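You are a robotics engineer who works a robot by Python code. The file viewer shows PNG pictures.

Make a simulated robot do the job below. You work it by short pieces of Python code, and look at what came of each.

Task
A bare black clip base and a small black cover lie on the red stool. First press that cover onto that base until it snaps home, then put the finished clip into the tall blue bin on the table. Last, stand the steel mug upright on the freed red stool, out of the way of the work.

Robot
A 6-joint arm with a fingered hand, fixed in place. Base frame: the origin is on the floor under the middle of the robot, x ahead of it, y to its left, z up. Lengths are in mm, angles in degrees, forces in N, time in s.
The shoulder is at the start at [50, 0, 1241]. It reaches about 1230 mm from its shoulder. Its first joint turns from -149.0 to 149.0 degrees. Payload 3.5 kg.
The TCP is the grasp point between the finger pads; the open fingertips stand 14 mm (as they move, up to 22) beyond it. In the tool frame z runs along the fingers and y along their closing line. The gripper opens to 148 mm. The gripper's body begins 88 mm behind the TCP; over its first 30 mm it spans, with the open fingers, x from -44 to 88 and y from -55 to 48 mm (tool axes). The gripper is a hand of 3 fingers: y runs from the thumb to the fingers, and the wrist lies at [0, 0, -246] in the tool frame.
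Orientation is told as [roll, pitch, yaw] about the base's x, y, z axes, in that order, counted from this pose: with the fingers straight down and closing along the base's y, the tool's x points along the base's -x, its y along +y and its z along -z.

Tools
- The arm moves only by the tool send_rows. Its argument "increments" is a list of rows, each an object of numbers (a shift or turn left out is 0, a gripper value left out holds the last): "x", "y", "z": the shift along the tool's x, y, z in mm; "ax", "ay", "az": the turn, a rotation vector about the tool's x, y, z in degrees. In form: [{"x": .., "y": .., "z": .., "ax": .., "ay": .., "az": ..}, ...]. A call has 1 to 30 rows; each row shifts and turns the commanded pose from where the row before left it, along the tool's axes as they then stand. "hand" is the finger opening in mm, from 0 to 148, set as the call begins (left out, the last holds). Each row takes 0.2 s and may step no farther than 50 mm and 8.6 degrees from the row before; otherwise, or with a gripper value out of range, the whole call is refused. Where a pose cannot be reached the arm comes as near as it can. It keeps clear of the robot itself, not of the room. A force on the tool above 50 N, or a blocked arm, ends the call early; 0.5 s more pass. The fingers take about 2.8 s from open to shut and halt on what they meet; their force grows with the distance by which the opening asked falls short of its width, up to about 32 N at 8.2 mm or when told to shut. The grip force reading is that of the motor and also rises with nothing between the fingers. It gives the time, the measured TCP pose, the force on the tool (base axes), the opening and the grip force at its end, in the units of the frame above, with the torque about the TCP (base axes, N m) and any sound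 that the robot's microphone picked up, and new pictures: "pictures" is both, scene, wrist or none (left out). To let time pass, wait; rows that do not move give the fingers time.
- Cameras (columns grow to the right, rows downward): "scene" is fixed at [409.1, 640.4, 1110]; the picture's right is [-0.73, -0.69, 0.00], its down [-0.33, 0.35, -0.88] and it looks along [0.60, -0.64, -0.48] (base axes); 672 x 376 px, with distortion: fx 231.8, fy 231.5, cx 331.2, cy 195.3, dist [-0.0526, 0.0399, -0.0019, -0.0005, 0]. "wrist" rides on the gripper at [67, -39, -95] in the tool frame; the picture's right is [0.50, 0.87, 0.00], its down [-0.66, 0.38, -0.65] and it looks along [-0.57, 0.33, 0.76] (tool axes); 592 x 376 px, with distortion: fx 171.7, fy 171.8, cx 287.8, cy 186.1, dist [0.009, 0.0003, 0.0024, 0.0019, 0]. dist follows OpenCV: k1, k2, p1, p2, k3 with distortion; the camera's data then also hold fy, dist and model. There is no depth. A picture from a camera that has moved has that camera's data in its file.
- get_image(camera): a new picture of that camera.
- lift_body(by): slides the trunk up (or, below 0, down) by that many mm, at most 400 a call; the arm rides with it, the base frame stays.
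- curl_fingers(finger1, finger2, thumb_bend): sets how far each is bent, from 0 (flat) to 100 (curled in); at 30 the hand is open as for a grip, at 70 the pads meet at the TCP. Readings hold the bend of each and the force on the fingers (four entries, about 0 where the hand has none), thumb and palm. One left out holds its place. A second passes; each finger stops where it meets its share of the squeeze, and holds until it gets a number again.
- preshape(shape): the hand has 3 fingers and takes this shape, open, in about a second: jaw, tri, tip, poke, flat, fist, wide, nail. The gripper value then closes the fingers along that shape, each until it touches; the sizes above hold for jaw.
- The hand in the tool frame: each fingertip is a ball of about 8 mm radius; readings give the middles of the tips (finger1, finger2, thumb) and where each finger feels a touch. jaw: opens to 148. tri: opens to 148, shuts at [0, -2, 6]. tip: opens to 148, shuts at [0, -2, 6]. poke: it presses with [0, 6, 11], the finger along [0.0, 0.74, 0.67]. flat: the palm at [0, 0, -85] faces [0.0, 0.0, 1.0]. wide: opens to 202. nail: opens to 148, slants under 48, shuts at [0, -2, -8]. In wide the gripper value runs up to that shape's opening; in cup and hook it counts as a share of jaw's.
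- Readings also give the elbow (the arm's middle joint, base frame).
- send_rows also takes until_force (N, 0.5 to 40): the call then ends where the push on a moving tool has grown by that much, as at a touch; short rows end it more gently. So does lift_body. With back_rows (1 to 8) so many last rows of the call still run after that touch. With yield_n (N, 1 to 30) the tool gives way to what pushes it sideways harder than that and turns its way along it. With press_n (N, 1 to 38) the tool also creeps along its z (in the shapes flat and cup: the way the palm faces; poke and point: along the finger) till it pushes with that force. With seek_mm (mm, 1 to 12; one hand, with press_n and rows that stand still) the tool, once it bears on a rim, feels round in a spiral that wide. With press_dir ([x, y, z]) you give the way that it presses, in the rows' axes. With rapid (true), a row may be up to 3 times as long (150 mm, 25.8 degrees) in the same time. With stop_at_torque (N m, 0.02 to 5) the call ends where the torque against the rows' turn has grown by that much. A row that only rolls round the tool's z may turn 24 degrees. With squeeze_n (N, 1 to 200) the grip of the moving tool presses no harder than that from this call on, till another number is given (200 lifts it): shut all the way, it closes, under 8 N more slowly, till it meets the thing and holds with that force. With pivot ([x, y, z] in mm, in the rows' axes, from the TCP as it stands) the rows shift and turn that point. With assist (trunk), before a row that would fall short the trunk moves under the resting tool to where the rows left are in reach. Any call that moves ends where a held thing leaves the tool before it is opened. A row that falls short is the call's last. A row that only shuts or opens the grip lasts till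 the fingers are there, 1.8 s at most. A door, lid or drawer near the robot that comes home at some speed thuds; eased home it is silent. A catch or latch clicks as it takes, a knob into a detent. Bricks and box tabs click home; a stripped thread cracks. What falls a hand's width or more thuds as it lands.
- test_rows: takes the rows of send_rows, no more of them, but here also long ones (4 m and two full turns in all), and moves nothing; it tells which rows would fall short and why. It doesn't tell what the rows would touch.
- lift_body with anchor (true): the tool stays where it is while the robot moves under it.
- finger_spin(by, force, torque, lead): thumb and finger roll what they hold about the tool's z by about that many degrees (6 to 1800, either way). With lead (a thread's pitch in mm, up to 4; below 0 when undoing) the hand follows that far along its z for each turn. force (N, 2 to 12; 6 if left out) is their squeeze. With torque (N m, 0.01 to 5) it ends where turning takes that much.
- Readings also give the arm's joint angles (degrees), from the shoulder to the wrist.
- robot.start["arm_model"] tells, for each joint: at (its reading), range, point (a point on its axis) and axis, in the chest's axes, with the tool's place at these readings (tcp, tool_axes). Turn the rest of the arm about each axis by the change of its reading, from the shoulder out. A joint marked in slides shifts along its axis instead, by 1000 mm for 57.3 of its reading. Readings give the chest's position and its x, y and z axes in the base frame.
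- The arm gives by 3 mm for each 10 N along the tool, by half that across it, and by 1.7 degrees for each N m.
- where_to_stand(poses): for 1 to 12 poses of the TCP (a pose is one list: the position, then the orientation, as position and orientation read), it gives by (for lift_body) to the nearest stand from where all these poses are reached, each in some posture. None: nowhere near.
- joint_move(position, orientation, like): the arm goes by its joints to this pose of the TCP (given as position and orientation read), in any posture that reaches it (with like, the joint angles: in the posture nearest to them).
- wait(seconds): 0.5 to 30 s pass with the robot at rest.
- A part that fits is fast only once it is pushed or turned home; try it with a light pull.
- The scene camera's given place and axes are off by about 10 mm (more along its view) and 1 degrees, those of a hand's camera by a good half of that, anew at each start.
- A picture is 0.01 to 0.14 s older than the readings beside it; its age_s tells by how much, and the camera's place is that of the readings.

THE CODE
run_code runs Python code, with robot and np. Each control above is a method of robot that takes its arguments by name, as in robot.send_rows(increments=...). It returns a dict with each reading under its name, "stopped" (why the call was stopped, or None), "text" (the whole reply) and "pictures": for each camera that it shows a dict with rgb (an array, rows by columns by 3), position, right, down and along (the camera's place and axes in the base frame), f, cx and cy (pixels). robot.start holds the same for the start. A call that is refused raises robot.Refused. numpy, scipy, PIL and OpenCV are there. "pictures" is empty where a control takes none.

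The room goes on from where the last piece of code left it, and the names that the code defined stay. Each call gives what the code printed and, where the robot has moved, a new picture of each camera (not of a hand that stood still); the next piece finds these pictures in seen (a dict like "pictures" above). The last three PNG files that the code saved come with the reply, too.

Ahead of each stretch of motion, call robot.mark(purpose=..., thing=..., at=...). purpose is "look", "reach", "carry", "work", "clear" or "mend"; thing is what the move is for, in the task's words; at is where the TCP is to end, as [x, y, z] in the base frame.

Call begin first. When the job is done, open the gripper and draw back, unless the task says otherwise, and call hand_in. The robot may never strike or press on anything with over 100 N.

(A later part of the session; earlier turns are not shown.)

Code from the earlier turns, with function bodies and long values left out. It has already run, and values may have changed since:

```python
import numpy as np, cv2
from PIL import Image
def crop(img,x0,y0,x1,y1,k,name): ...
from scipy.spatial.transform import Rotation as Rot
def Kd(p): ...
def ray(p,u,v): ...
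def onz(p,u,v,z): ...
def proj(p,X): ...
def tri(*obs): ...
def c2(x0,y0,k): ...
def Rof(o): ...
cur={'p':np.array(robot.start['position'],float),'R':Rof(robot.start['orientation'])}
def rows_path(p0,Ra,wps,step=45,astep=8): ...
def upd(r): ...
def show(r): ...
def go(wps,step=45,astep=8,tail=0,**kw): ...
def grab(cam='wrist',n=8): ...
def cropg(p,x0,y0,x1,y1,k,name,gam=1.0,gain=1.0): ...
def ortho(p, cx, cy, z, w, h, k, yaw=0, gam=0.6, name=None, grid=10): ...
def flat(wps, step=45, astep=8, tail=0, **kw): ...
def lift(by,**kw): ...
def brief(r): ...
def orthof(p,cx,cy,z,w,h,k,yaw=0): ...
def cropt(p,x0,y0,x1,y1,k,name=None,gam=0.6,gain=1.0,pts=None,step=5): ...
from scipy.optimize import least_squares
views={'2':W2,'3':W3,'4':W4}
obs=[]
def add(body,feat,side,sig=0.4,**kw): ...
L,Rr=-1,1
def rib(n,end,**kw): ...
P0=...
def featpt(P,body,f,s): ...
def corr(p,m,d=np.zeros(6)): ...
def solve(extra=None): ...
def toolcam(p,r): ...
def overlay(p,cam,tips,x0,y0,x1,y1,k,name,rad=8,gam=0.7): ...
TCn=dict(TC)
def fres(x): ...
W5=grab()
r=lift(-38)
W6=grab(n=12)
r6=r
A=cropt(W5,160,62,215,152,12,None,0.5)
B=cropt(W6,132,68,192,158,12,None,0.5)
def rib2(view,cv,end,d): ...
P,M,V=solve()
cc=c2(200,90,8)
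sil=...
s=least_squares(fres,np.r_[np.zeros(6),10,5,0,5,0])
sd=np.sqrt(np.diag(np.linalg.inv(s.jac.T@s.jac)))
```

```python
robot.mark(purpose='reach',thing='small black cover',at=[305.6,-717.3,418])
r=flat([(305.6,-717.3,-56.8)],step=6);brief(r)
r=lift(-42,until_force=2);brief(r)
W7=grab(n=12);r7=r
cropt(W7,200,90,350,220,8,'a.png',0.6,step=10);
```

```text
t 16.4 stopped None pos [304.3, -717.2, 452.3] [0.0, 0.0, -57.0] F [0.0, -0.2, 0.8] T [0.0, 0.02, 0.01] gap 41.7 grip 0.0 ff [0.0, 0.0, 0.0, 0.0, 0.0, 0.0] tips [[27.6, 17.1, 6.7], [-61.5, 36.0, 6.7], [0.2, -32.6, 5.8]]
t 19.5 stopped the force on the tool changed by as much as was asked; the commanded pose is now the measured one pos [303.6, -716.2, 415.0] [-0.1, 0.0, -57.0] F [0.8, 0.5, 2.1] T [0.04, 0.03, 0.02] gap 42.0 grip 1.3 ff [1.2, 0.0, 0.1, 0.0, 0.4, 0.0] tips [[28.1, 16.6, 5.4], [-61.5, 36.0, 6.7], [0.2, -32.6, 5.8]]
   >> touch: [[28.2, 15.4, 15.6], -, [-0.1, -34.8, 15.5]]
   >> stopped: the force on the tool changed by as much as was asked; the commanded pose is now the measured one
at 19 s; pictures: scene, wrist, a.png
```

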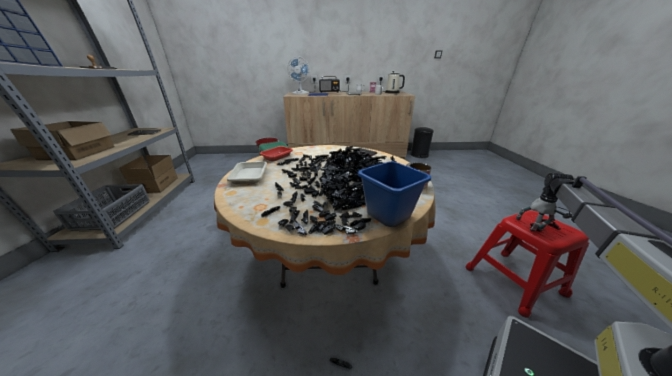

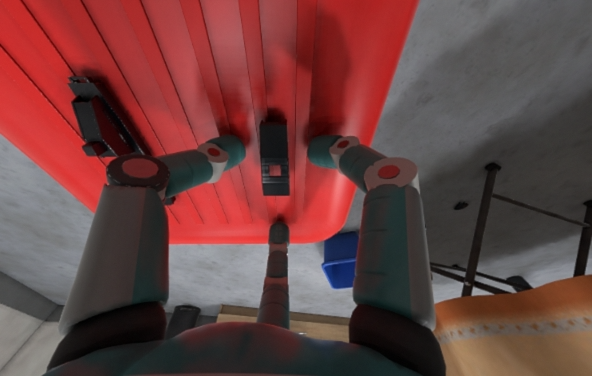

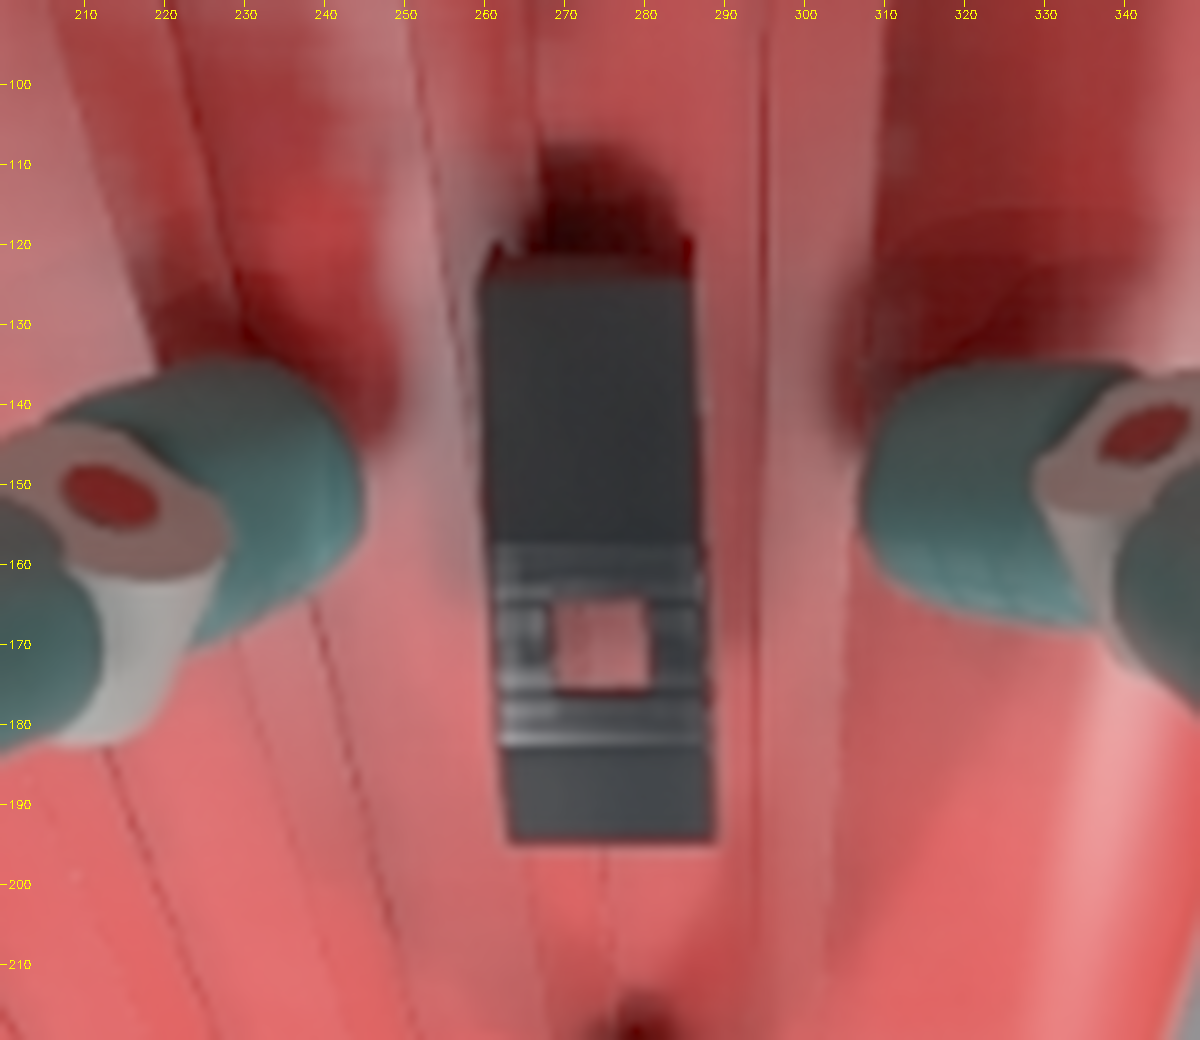

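```python
robot.mark(purpose='reach',thing='small black cover',at=[303.6,-716.2,416.5])
r=lift(1.5);brief(r)
r=upd(robot.curl_fingers(finger1=70,thumb_bend=70));brief(r);print(r['bend'])
W8=grab(n=12);r8=r
cropt(W8,200,90,350,220,8,'a.png',0.6,step=10);
```

```text
t 20.0 stopped None pos [303.9, -716.5, 417.3] [0.1, 0.0, -57.0] F [-1.0, -0.6, 0.4] T [0.02, 0.05, 0.03] gap 42.4 grip 0.2 ff [0.1, 0.0, 0.1, 0.0, 0.1, 0.0] tips [[29.1, 17.5, 6.4], [-61.5, 36.0, 6.7], [0.2, -32.6, 5.8]]
t 21.3 stopped None pos [302.1, -716.3, 419.3] [0.4, 1.0, -56.9] F [-2.9, -1.7, 39.2] T [0.84, 0.14, 0.07] gap 13.0 grip 38.6 ff [57.5, 0.1, 0.1, 0.0, 19.2, 0.0] tips [[19.6, 13.0, 10.5], [-61.5, 36.0, 6.7], [0.3, -7.1, 4.5]]
   >> mean force: [-1.53, -0.12, 17.99]
   >> touch: [[19.2, 10.5, 15.9], -, [2.8, -4.3, 7.1]]
[61.0, 36.0, 69.0]
at 22 s; pictures: scene, wrist, a.png
```

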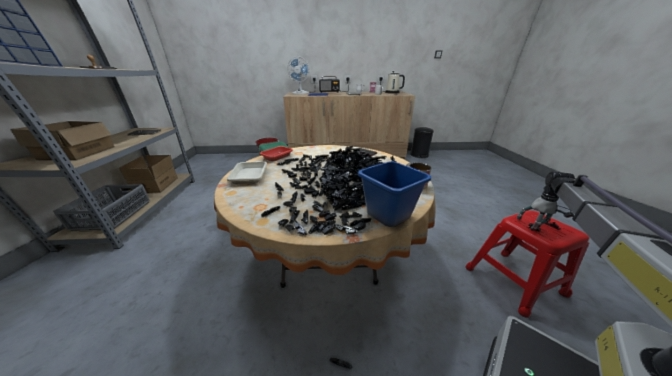

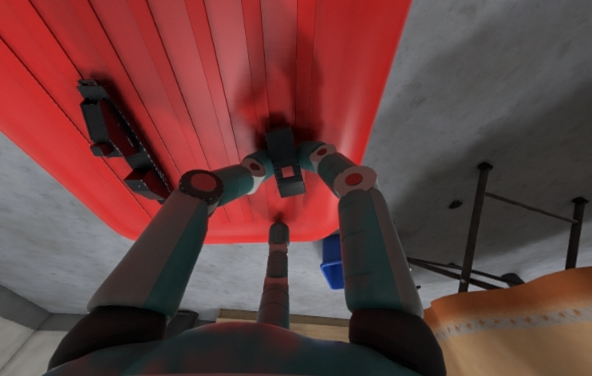

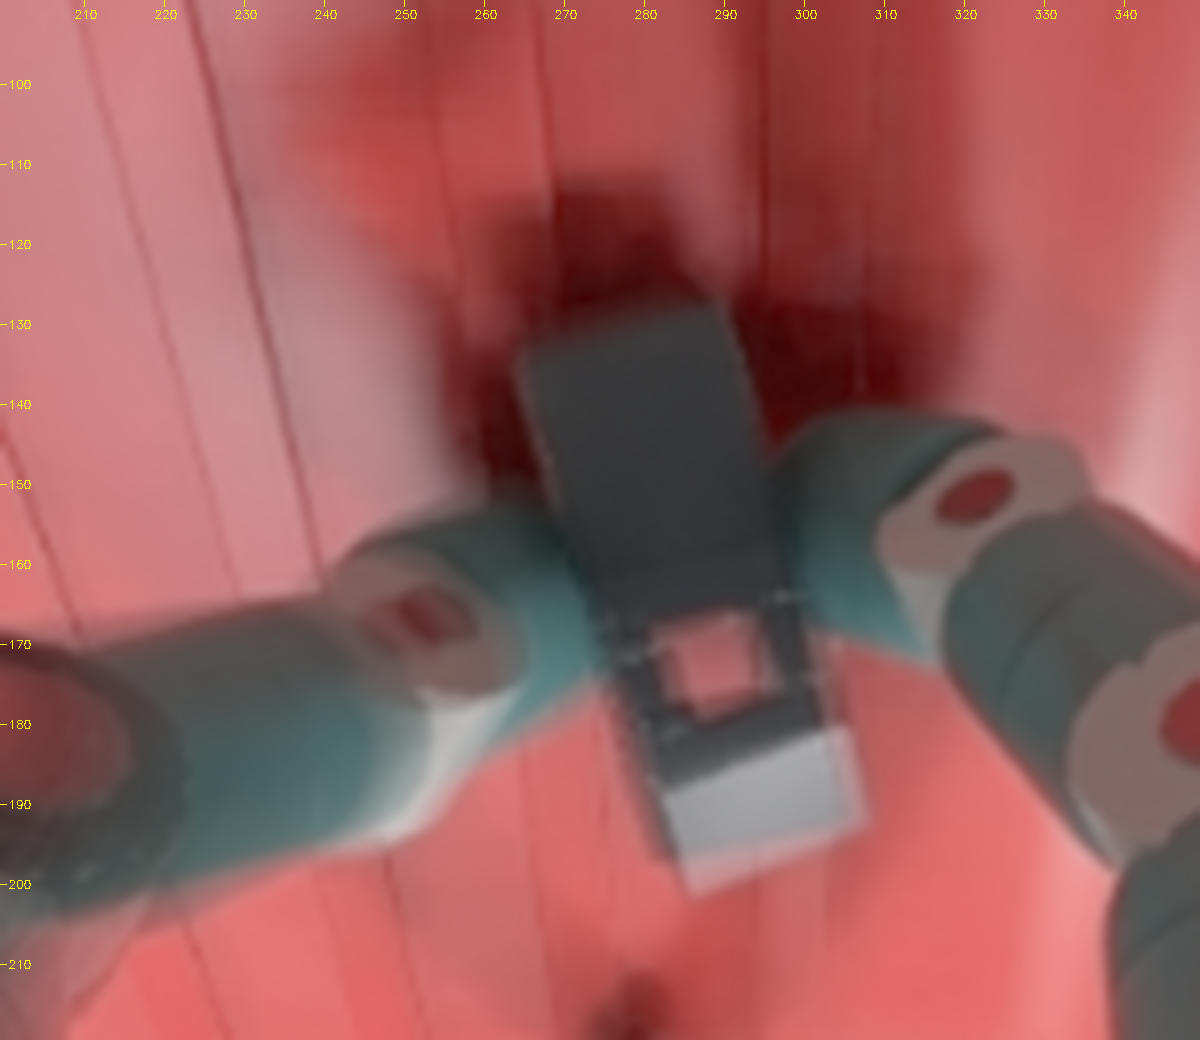

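```python
g=robot.get_image(camera='wrist');print(g['text'])
W8=grab(n=8)
cropt(W8,200,90,350,220,8,'a.png',0.6,step=10);
```

```text
taken
at 22 s; pictures: a.png
```

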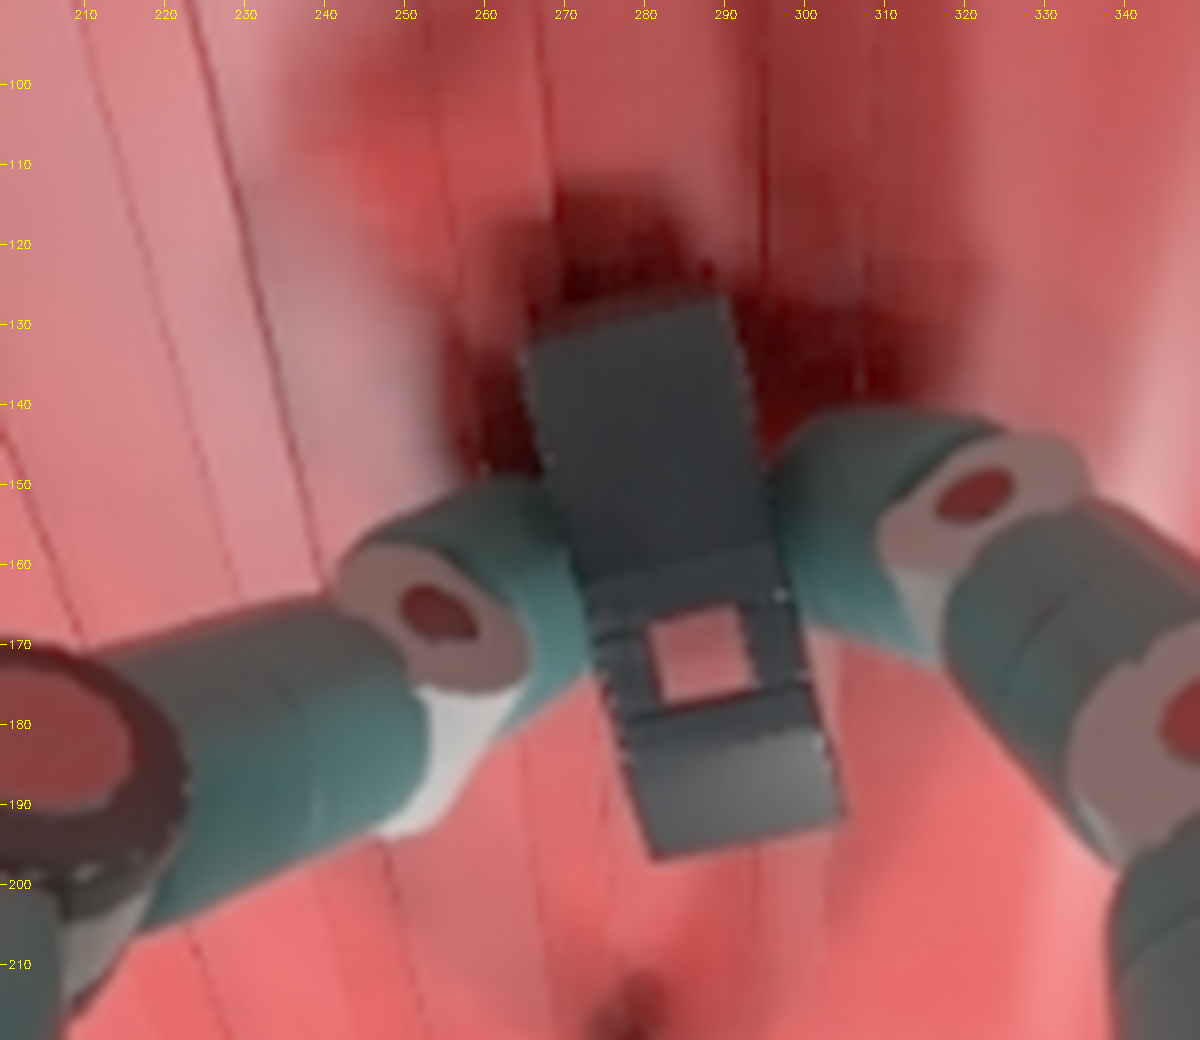

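```python
robot.mark(purpose='carry',thing='small black cover',at=[303.6,-716.2,426])
r=lift(8);brief(r);print(r['bend'])
W9=grab(n=8);r9=r
cropt(W9,200,90,350,220,8,'a.png',0.6,step=10);
```

```text
t 23.0 stopped None pos [304.5, -715.1, 424.4] [0.2, 0.0, -56.9] F [-1.0, -0.5, 0.1] T [0.02, -0.01, 0.05] gap 14.7 grip 9.0 ff [8.6, 0.0, 0.0, 0.0, 8.8, 0.0] tips [[21.6, 15.3, 14.2], [-61.5, 36.0, 6.7], [-0.6, -3.5, 4.2]]
   >> touch: [[17.0, 11.9, 11.8], -, [3.2, -1.8, 8.7]]
[58.0, 36.0, 72.0]
at 23 s; pictures: scene, wrist, a.png
```

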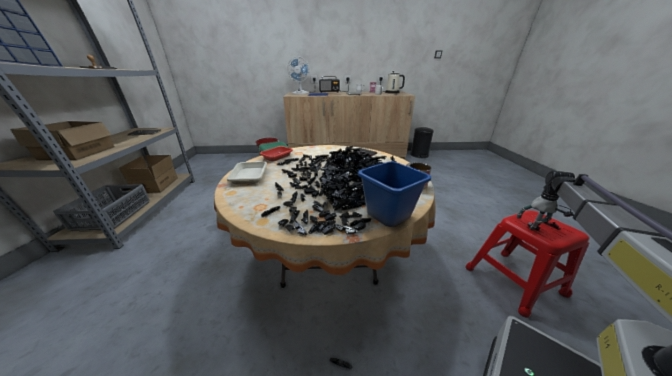

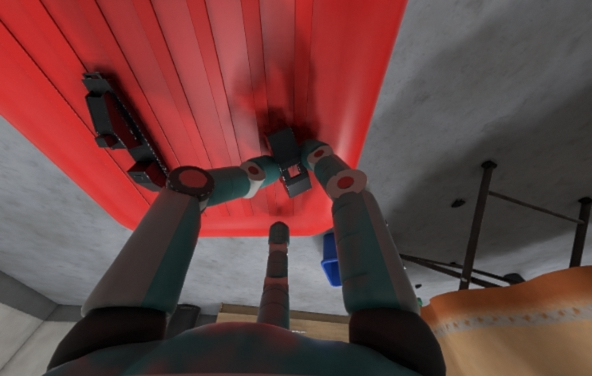

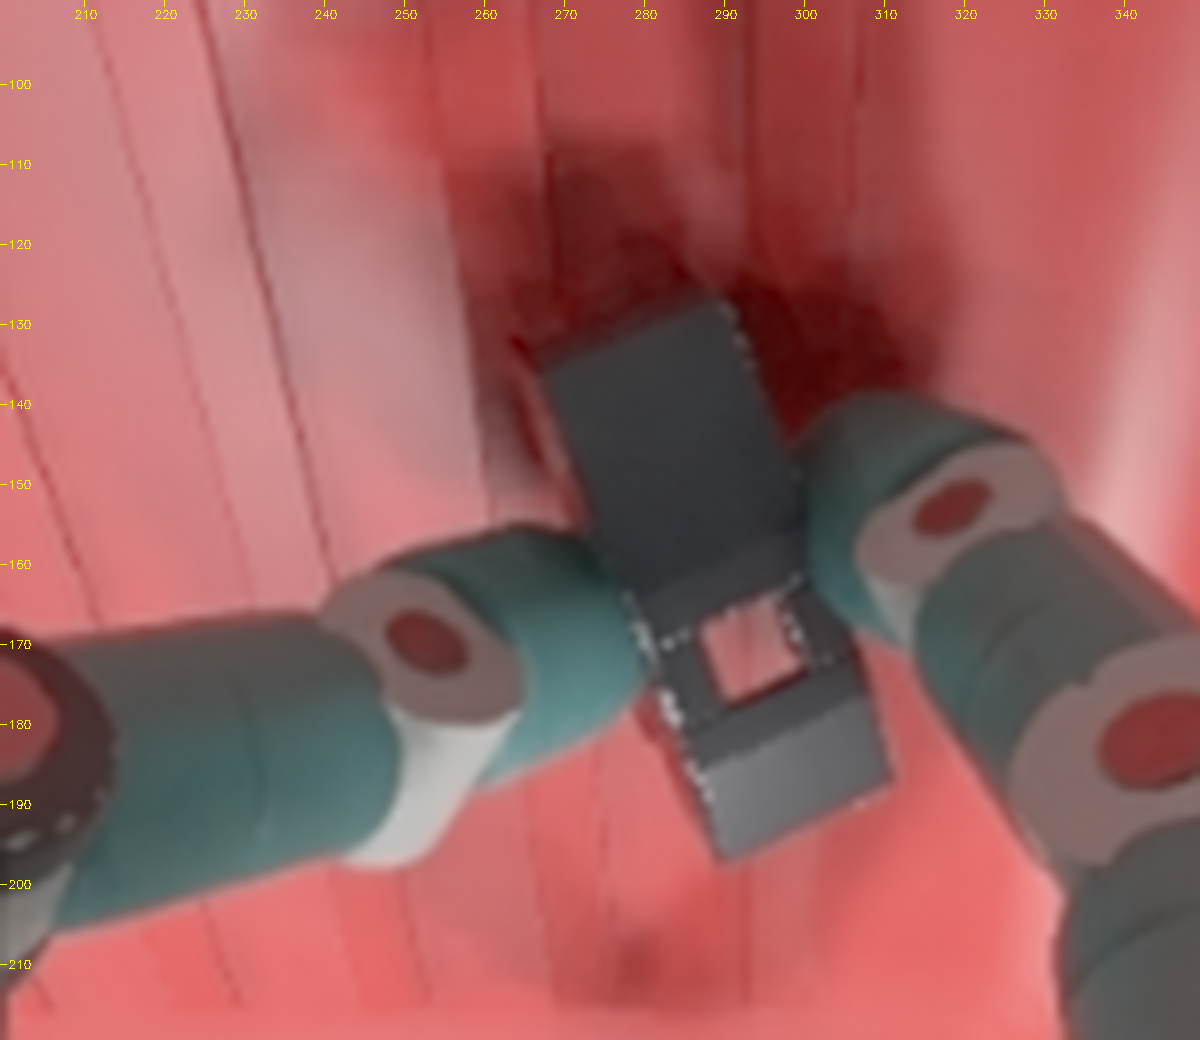

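```python
views['7']=W7
add('c','F',L,.3,w7=cc(476,283));add('c','F',Rr,.3,w7=cc(694,277))
add('c','M',L,.3,w7=cc(497,748));add('c','M',Rr,.3,w7=cc(712,745))
add('c','R',L,.3,w7=cc(506,847));add('c','R',Rr,.3,w7=cc(718,845))
add('c','wf',L,w7=cc(551,597));add('c','wf',Rr,w7=cc(650,595));add('c','wr',L,w7=cc(552,695));add('c','wr',Rr,w7=cc(652,692))
add('c','BF',L,.6,w7=cc(495,240));add('c','BF',Rr,.6,w7=cc(693,233))
P0.update(P)
def extra(P,m,V):
    return np.array([(m[0]-8.45)/0.9,(m[1]-2.57)/1.7,(P['z0']-398.5)/1.2,(P['hp']-7)/1.0-(P['hp']-3)/1.0*0])
P,M,V=solve(extra)
HB=1.3  # cover's bottom over the rib plane
def cover_local(f,s):
    Q=dict(P);Q.update(cx=0,cy=0,cyaw=0,z0=-HB);X=featpt(Q,'c',f,s)
    if f in('BF','BR'): X[2]=0
    return X
def fit_cover(cam,pts,x0):
    Xl=np.array([cover_local(f,s_) for f,s_,_ in pts]);uv=np.array([q for _,_,q in pts])
    def res(x):
        R=Rot.from_euler('xyz',x[3:],degrees=True).as_matrix()
        return (proj(cam,Xl@R.T+x[:3])-uv).ravel()
    s=least_squares(res,x0);sd=np.sqrt(np.diag(np.linalg.inv(s.jac.T@s.jac)))*0.35
    print('cover pose',np.round(s.x,1),'sd',np.round(sd,1),'rms',np.sqrt(np.mean(s.fun**2)).round(2));return s.x
pts9=[('F',L,cc(540,375)),('F',Rr,cc(730,303)),('M',L,cc(703,770)),('M',Rr,cc(873,693)),('R',L,cc(722,866)),('R',Rr,cc(895,780)),('wf',L,cc(697,632)),('wf',Rr,cc(772,597)),('wr',L,cc(728,705)),('wr',Rr,cc(808,670)),('BF',L,cc(513,335))]
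x9=fit_cover(corr(W9,M),pts9,[296,-708,403,0,0,-10])
```

```text
rms 1.0524601066320223
z0=398.7(1.1), sx=266.2(1.0), sy=-764.1(0.8), syaw=-26.0(0.4), sl=83.6(0.4), sp=25.7(0.1), sw=4.3(0.0), bx=233.8(1.1), by=-792.7(0.8), byaw=-26.0(0.4), cx=294.9(0.9), cy=-712.4(0.7), cyaw=-26.3(0.5), hp=7.4(0.4), ua=-28.7(0.2), wa=6.6(0.2), ub=-4.6(0.1), ww=5.2(0.1), hw=19.7(0.4), uc=8.7(0.2), pl=2.6(0.1), pw=2.5(0.1), hpf=25.5(0.4), hpr=26.8(0.4), uf=24.9(0.2), w2=6.3(0.1), h2=19.2(0.5), uh=37.0(0.3), ui=54.6(0.3), uj=62.7(0.6), wj=6.7(0.4), uk=-23.0(0.2), uF=-25.7(0.2), hF=7.8(0.7), cw=8.6(0.1), uM=7.6(0.2), hM=22.4(0.5), uR=20.1(0.4), hR=21.4(0.6), wl=3.8(0.1), wwin=4.0(0.1), uBR=17.8(0.8), uBF=-25.9(0.3)
mount [8.99, 2.31, 3.13, 0.08, 0.12, -0.17] [0.79, 0.92, 1.37, 0.12, 0.26, 0.32]
[[-0.09, 0.08, 0.07, 0.02, 0.02, -0.01], [0.12, 0.39, -0.85, 0.1, -0.04, -0.01], [-0.33, -0.31, 0.25, -0.04, -0.0, -0.06], [0.5, -0.51, 0.43, -0.11, 0.06, 0.32], [-0.02, 0.22, -0.16, 0.02, -0.01, -0.0], [-0.11, 0.04, -0.02, 0.03, 0.0, -0.05]]
cover pose [ 303.7 -709.4  402.3  -20.5    3.5  -13.3] sd [0.4 0.3 0.5 1.2 1.  0.6] rms 0.64
at 23 s; pictures: none, as the robot has not moved
```

```python
robot.mark(purpose='mend',thing='small black cover',at=[304.5,-715.1,424.4])
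r=upd(robot.curl_fingers(finger1=57,thumb_bend=57));brief(r);print(r['bend'])
import time;time.sleep(0.5)
W10=grab(n=8);r10=r
cropt(W10,200,90,350,220,8,'a.png',0.6,step=10);
```

```text
t 24.4 stopped None pos [304.1, -715.4, 424.6] [0.2, 0.0, -56.9] F [0.4, -0.1, 0.3] T [-0.01, -0.01, 0.01] gap 48.2 grip 0.2 ff [0.0, 0.0, 0.0, 0.0, 0.0, 0.0] tips [[34.6, 19.6, 8.9], [-61.5, 36.0, 6.7], [0.9, -33.6, 6.1]]
   >> mean force: [-0.27, 0.02, -0.06]
[53.0, 36.0, 56.0]
at 24 s; pictures: scene, wrist, a.png
```

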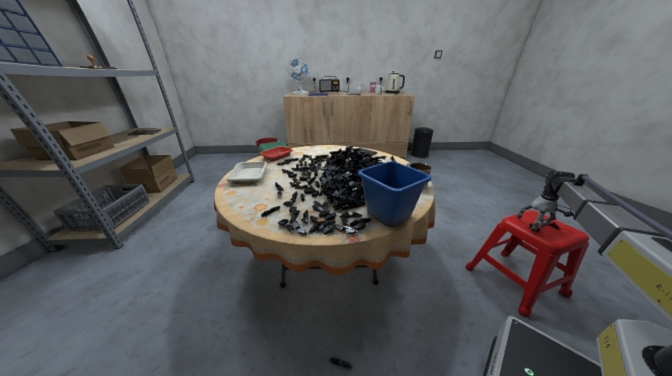

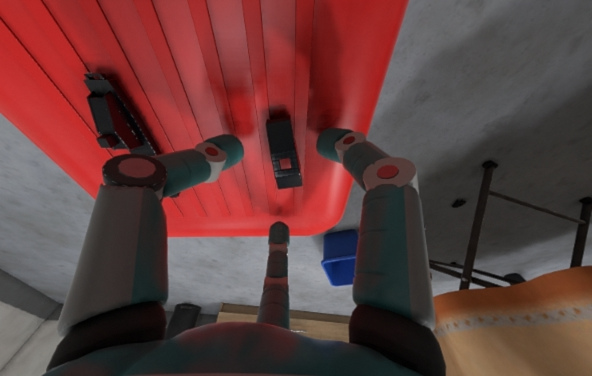

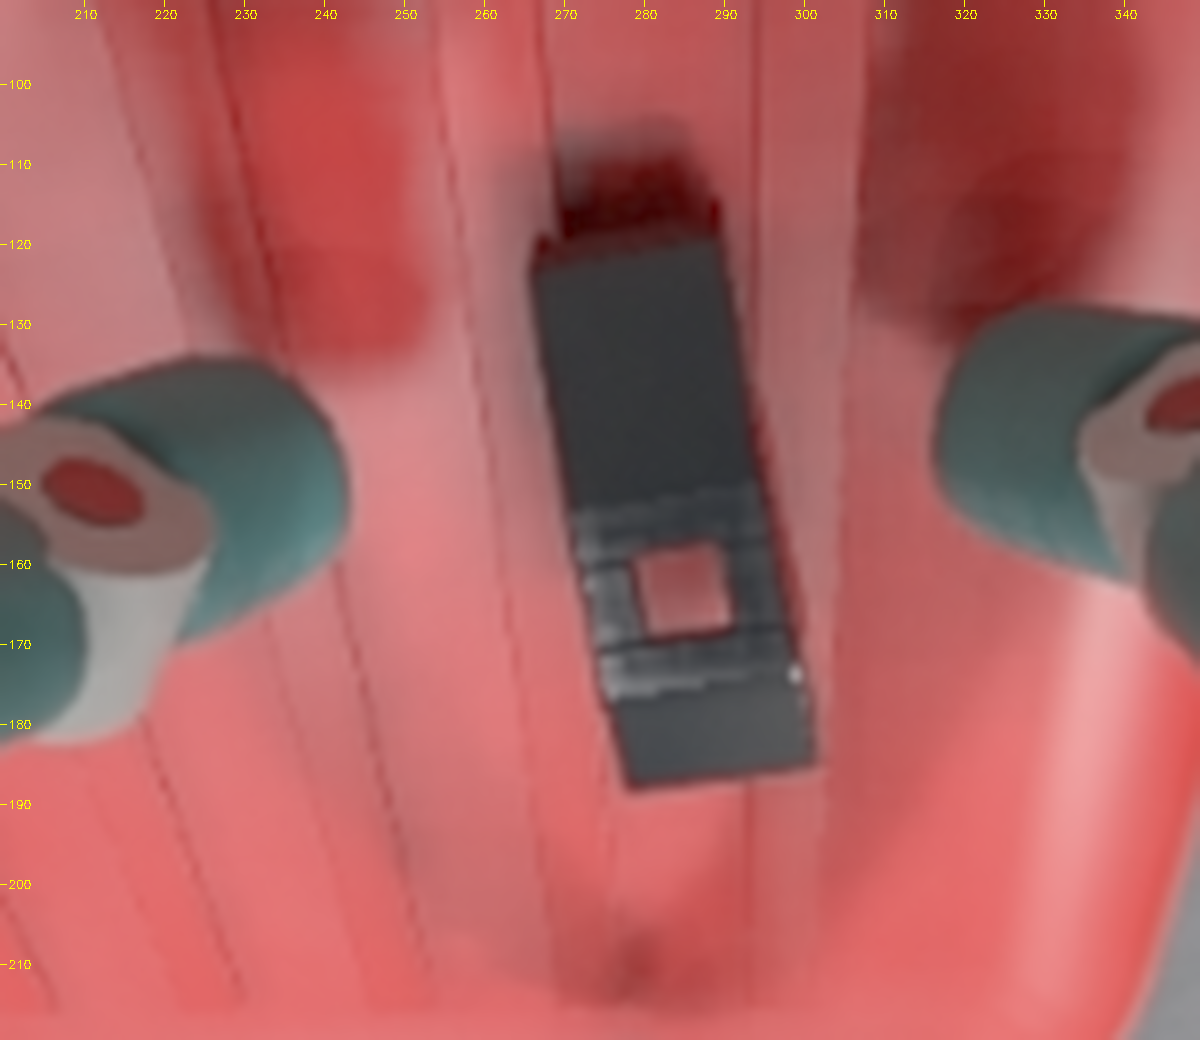

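```python
pts=[('F',L,cc(529,272)),('F',Rr,cc(724,240)),('M',L,cc(602,700)),('M',Rr,cc(803,673)),('R',L,cc(626,795)),('R',Rr,cc(822,767)),('wf',L,cc(631,549)),('wf',Rr,cc(724,537)),('wr',L,cc(643,642)),('wr',Rr,cc(737,630)),('BF',L,cc(537,233)),('BF',Rr,cc(720,200))]
x10=fit_cover(corr(W10,M),pts,[296,-708,400,0,0,-18])
pts7=[(o[2],o[3],o[4:6]) for o in obs if o[0]=='7' and o[1]=='c']
x7=fit_cover(corr(W7,M),pts7,[296,-708,400,0,0,-25])
def uv_of(p,o,yaw):
    c,s_=np.cos(np.radians(yaw)),np.sin(np.radians(yaw));d=np.array(p[:2])-np.array(o[:2]);return np.array([c*d[0]+s_*d[1],-s_*d[0]+c*d[1]])
def from_uv(o,yaw,u,v):
    c,s_=np.cos(np.radians(yaw)),np.sin(np.radians(yaw));return np.array([o[0]+c*u-s_*v,o[1]+s_*u+c*v])
print('window rel. hand now',uv_of(x10,r10['position'],-26.9),'first',uv_of(x7,r7['position'],-27))
```

```text
cover pose [ 299.2 -707.6  398.6   -0.2   -0.5  -16.5] sd [0.3 0.3 0.4 1.1 0.9 0.6] rms 0.62
cover pose [ 294.9 -712.2  400.3    0.5   -0.4  -25.5] sd [0.3 0.3 0.3 1.  0.8 0.5] rms 0.65
window rel. hand now [-7.9  4.8] first [-9.6 -0.3]
at 24 s; pictures: none, as the robot has not moved
```

```python
T=from_uv(x10,-17.2,15.5,0);print(T)
robot.mark(purpose='mend',thing='small black cover',at=[T[0],T[1],420])
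r=flat([(T[0],T[1],-47.2)],step=5,astep=5);brief(r)
r=lift(-4.3);brief(r)
r=upd(robot.curl_fingers(finger1=62,thumb_bend=62));brief(r);print(r['bend'])
W11=grab(n=8);r11=r
cropt(W11,200,90,350,220,8,'a.png',0.6,step=10);
```

```text
[ 314.  -712.2]
t 25.4 stopped None pos [314.6, -714.1, 424.4] [0.1, 0.0, -47.3] F [-1.4, -0.5, 0.1] T [-0.04, -0.02, -0.01] gap 43.7 grip 0.1 ff [0.0, 0.0, 0.0, 0.0, 0.1, 0.0] tips [[30.0, 16.8, 6.3], [-61.5, 36.0, 6.7], [0.9, -33.6, 6.1]]
t 26.0 stopped None pos [314.1, -712.8, 421.1] [0.1, 0.0, -47.5] F [0.6, -0.2, -0.4] T [0.02, 0.01, 0.0] gap 43.7 grip 0.0 ff [0.0, 0.0, 0.0, 0.0, 0.0, 0.1] tips [[30.0, 16.8, 6.3], [-61.5, 36.0, 6.7], [0.9, -33.6, 6.1]]
t 26.9 stopped None pos [314.1, -712.8, 421.4] [0.1, 0.0, -47.5] F [0.4, 0.6, -0.7] T [0.01, 0.01, 0.01] gap 24.2 grip 0.0 ff [0.1, 0.0, 0.0, 0.0, 0.0, 0.1] tips [[20.3, 11.1, 5.7], [-61.5, 36.0, 6.7], [-0.3, -23.0, 7.4]]
   >> mean force: [0.24, 0.39, 0.25]
[62.0, 36.0, 62.0]
at 27 s; pictures: scene, wrist, a.png
```

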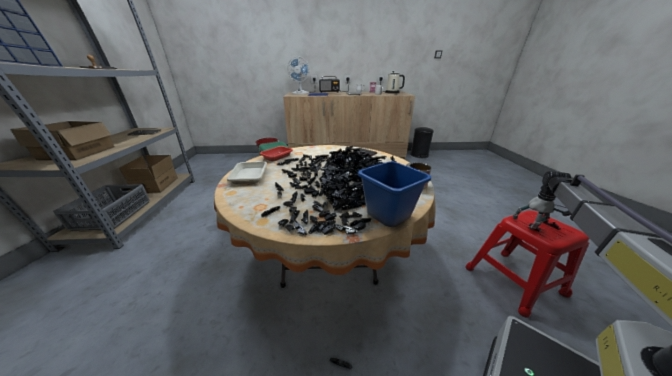

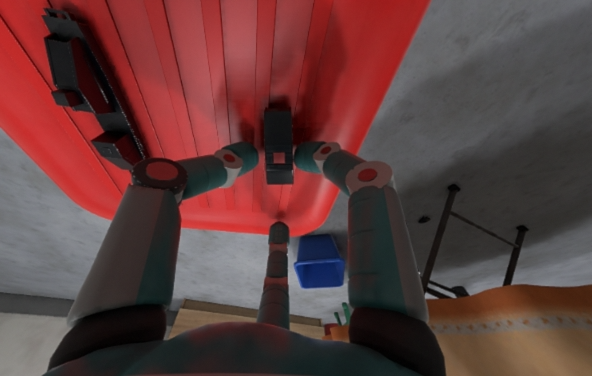

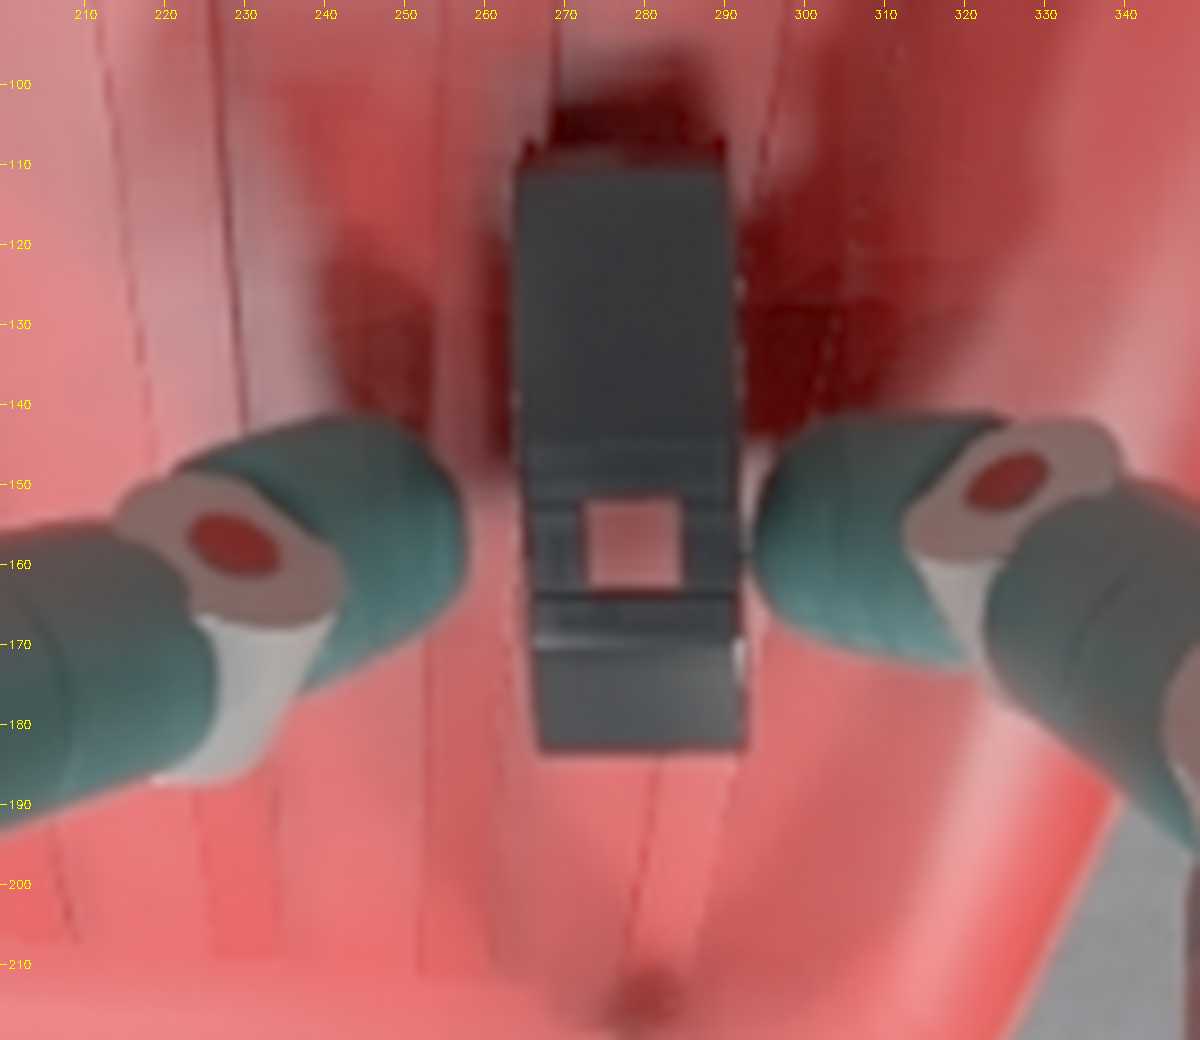

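```python
def nudge(du,dv,dyaw=0,n=1,**kw):
    # u: along the camera's level view direction, v: the camera's right (tool axes)
    d=du*np.array([-.866,.5])+dv*np.array([.5,.866])
    return upd(robot.send_rows(increments=[dict(x=float(d[0]/n),y=float(d[1]/n),az=float(-dyaw/n))]*n,**kw))
robot.mark(purpose='mend',thing='small black cover',at=[314.7,-711,421])
r=nudge(0,1.9);brief(r)
Wt=grab(n=4);A=cropt(Wt,230,100,325,200,6,None,0.6,step=10)
r=upd(robot.curl_fingers(finger1=65,thumb_bend=65));brief(r);print(r['bend'])
time.sleep(0.4)
W12=grab(n=8);r12=r
Image.fromarray(np.hstack([A,cropt(W12,230,100,325,200,6,None,0.6,step=10)])).save('a.png')
```

```text
t 27.4 stopped None pos [315.6, -711.8, 419.8] [0.1, 0.0, -47.5] F [0.4, 0.7, -0.4] T [0.01, 0.02, -0.01] gap 24.2 grip 0.0 ff [0.0, 0.0, 0.0, 0.0, 0.0, 0.1] tips [[20.3, 11.1, 5.7], [-61.5, 36.0, 6.7], [-0.3, -23.0, 7.4]]
t 28.6 stopped None pos [315.5, -711.9, 419.8] [0.1, 0.0, -47.5] F [1.2, 0.2, 0.4] T [-0.03, 0.08, -0.03] gap 15.6 grip 5.3 ff [5.0, 0.1, 0.0, 0.0, 5.0, 0.0] tips [[15.8, 9.4, 5.0], [-61.5, 36.0, 6.7], [0.6, -16.9, 5.9]]
   >> mean force: [-0.04, 0.07, 0.1]
   >> touch: [[12.1, 3.5, 6.1], -, [2.9, -12.1, 6.3]]
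[65.0, 36.0, 65.0]
at 29 s; pictures: scene, wrist, a.png
```

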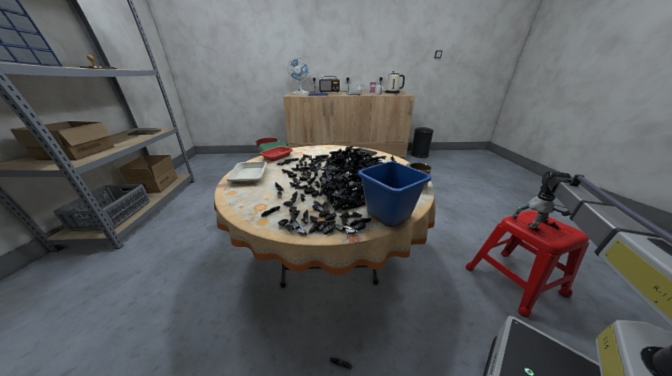

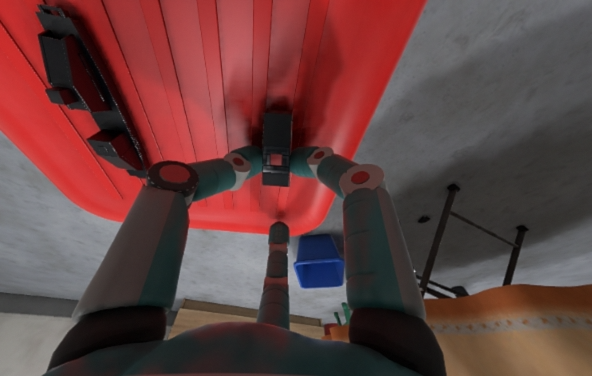

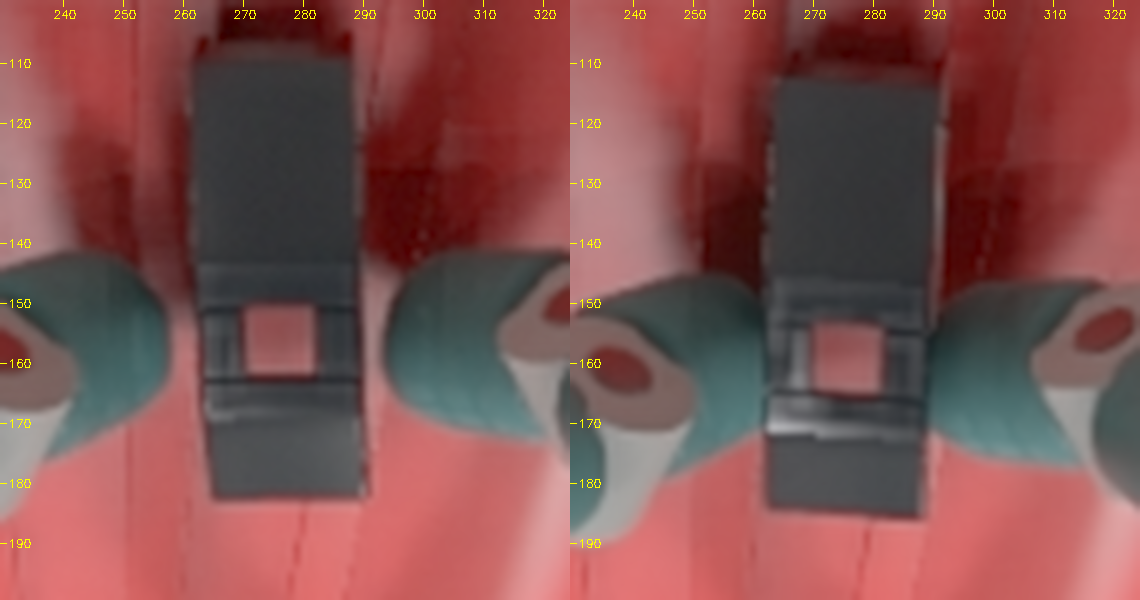

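```python
robot.mark(purpose='carry',thing='small black cover',at=[315.5,-711.9,453])
r=lift(33);brief(r)
W13=grab(n=12);r13=r
cropt(W13,245,100,310,195,11,'a.png',0.5);
```

```text
t 29.5 stopped None pos [315.3, -712.7, 454.0] [0.1, 0.0, -47.5] F [0.0, -0.1, 0.2] T [0.01, 0.02, -0.03] gap 15.5 grip 5.5 ff [5.0, 0.0, 0.0, 0.1, 5.1, 0.0] tips [[14.9, 9.3, 5.2], [-61.5, 36.0, 6.7], [0.6, -16.9, 5.9]]
   >> touch: [[12.0, 4.1, 6.6], -, [2.9, -11.6, 5.4]]
at 29 s; pictures: scene, wrist, a.png
```

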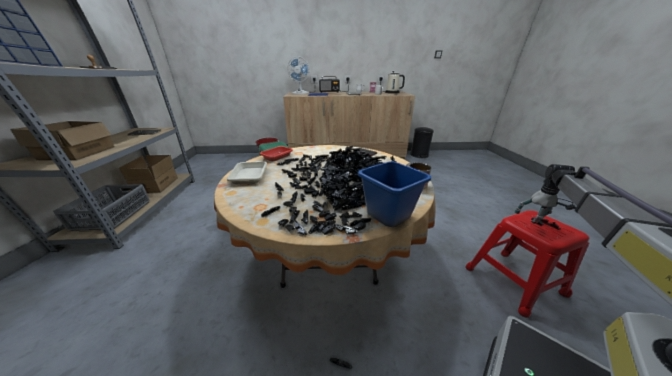

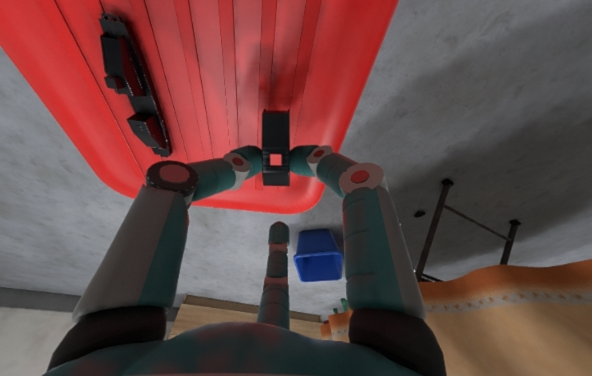

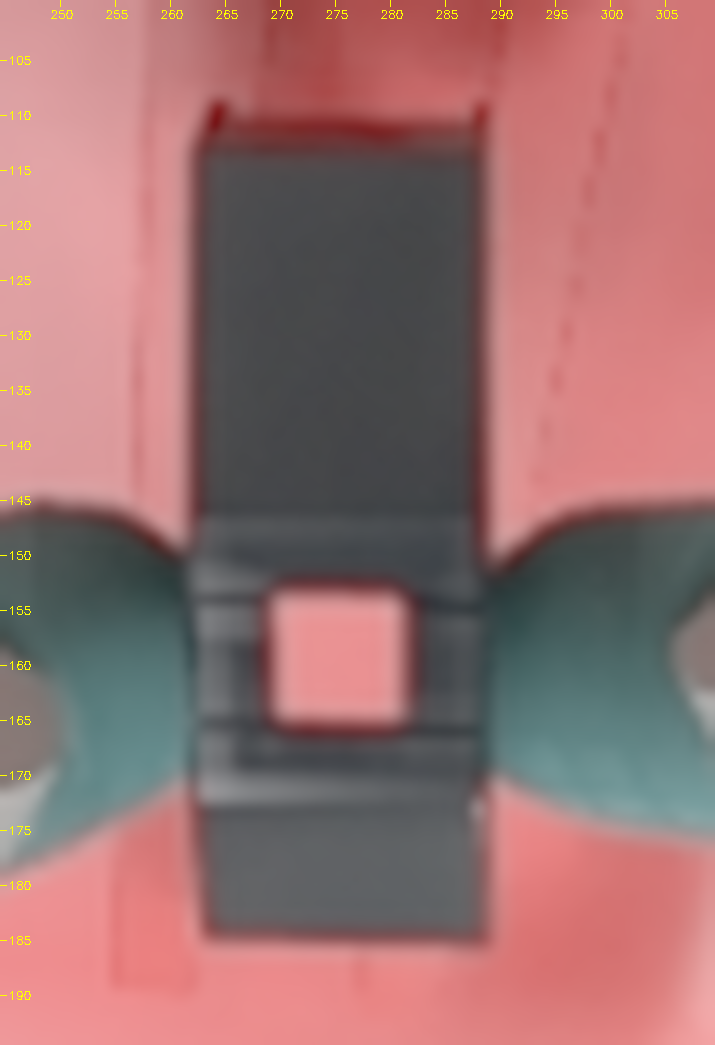

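```python
cd=c2(245,100,11)
pts13=[('F',L,cd(190,150)),('F',Rr,cd(490,152)),('M',L,cd(192,803)),('M',Rr,cd(490,805)),('R',L,cd(200,940)),('R',Rr,cd(491,944)),('wf',L,cd(267,587)),('wf',Rr,cd(412,588)),('wr',L,cd(267,728)),('wr',Rr,cd(412,729)),('BF',L,cd(207,101)),('BF',Rr,cd(490,101))]
x13=fit_cover(corr(W13,M),pts13,[302,-708,433,0,0,-18])
off=uv_of(x13,r13['position'],r13['orientation'][2]+30);dyaw=x13[5]-(r13['orientation'][2]+30);print(off,dyaw,x13[2]-r13['position'][2])
hy=P['byaw']-dyaw+0.4
T=from_uv([P['bx'],P['by']],hy,-off[0],-off[1]);print(T,hy-30)
robot.mark(purpose='carry',thing='small black cover',at=[T[0],T[1],454])
r=flat([(T[0],T[1],hy-30)],step=20,tail=1);brief(r)
W14=grab(n=12);r14=r
cropt(W14,240,85,315,205,9,'a.png',0.5);
```

```text
cover pose [ 302.  -707.4  433.8    0.6   -0.4  -18.3] sd [0.2 0.3 0.3 1.1 0.8 0.5] rms 0.6
[-14.2   1.1] -0.7844784616171232 -20.157983960005993
[ 246.2 -799.6] -54.83569365372013
t 31.0 stopped None pos [245.9, -797.1, 454.1] [0.0, 0.0, -54.7] F [-0.6, 0.0, 0.2] T [-0.01, 0.01, -0.03] gap 15.5 grip 5.5 ff [5.2, 0.1, 0.0, 0.1, 5.1, 0.0] tips [[14.9, 9.3, 5.2], [-61.5, 36.0, 6.7], [0.6, -16.9, 5.9]]
   >> touch: [[11.4, 4.4, 5.9], -, [3.1, -12.8, 5.7]]
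at 31 s; pictures: scene, wrist, a.png
```

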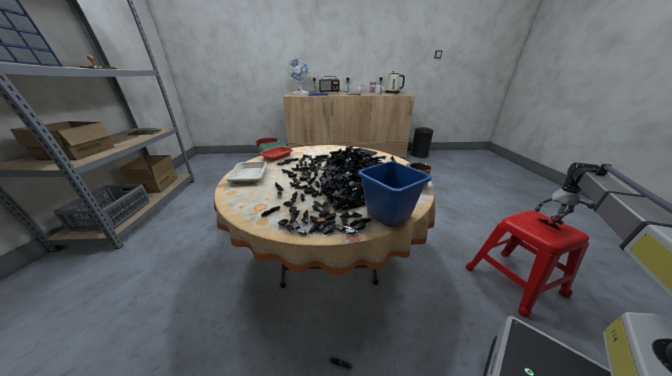

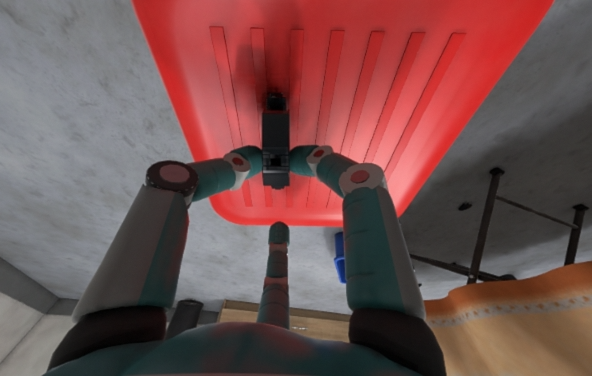

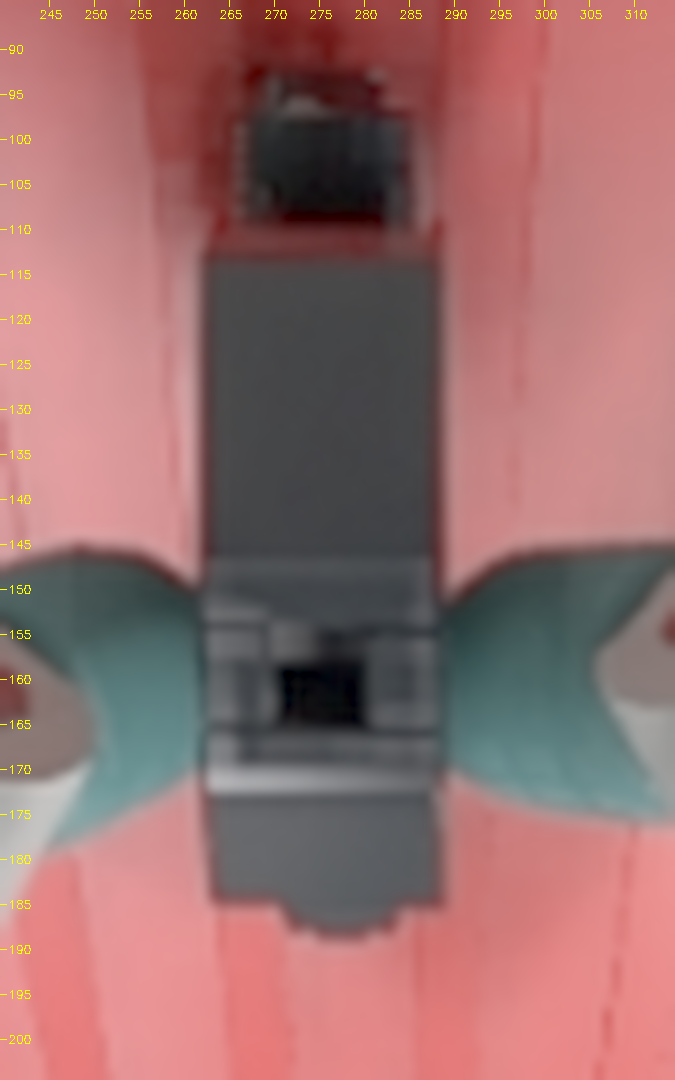

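```python
def draw_model(p,cam,x0,y0,x1,y1,k,name=None,gam=0.5,Q=None,cover=None,ribs=True,step=10):
    Q=Q or P
    a=cropt(p,x0,y0,x1,y1,k,None,gam,step=step)
    def px(X):
        uv=proj(cam,X)[0];return (int(round((uv[0]-x0+.5)*k)),int(round((uv[1]-y0+.5)*k)))
    if ribs:
        for n in range(-3,4):
            for e in(-1,1):
                for s_ in(-1,1): cv2.drawMarker(a,px(featpt(Q,'s',(n,e),s_)),(0,255,255),cv2.MARKER_CROSS,7,1)
    for f in ['a','k','b','pf','pr','c','f','g','h','i','j']:
        for s_ in(-1,1): cv2.drawMarker(a,px(featpt(Q,'b',f,s_)),(0,255,0),cv2.MARKER_CROSS,7,1)
    if cover is not None:
        R=Rot.from_euler('xyz',cover[3:],degrees=True).as_matrix()
        for f in ['F','M','R','wf','wr','BF']:
            for s_ in(-1,1): cv2.drawMarker(a,px(R@cover_local(f,s_)+cover[:3]),(255,255,0),cv2.MARKER_TILTED_CROSS,7,1)
    if name: Image.fromarray(a).save(name)
    return a
C14=corr(W14,M)
x14=fit_cover(C14,pts13,[234,-792,433,0,0,-26])
print('cover rel base',uv_of(x14,[P['bx'],P['by']],P['byaw']),x14[5]-P['byaw'])
draw_model(W14,C14,200,15,480,225,5,'a.png',0.7)
draw_model(W14,C14,250,85,305,200,9,'b.png',0.5,cover=x14,step=5);
```

```text
cover pose [ 232.3 -791.9  432.7    0.5   -0.2  -25.6] sd [0.2 0.3 0.3 1.1 0.8 0.5] rms 0.6
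cover rel base [-1.6  0.1] 0.4410448202061339
at 31 s; pictures: a.png, b.png
```

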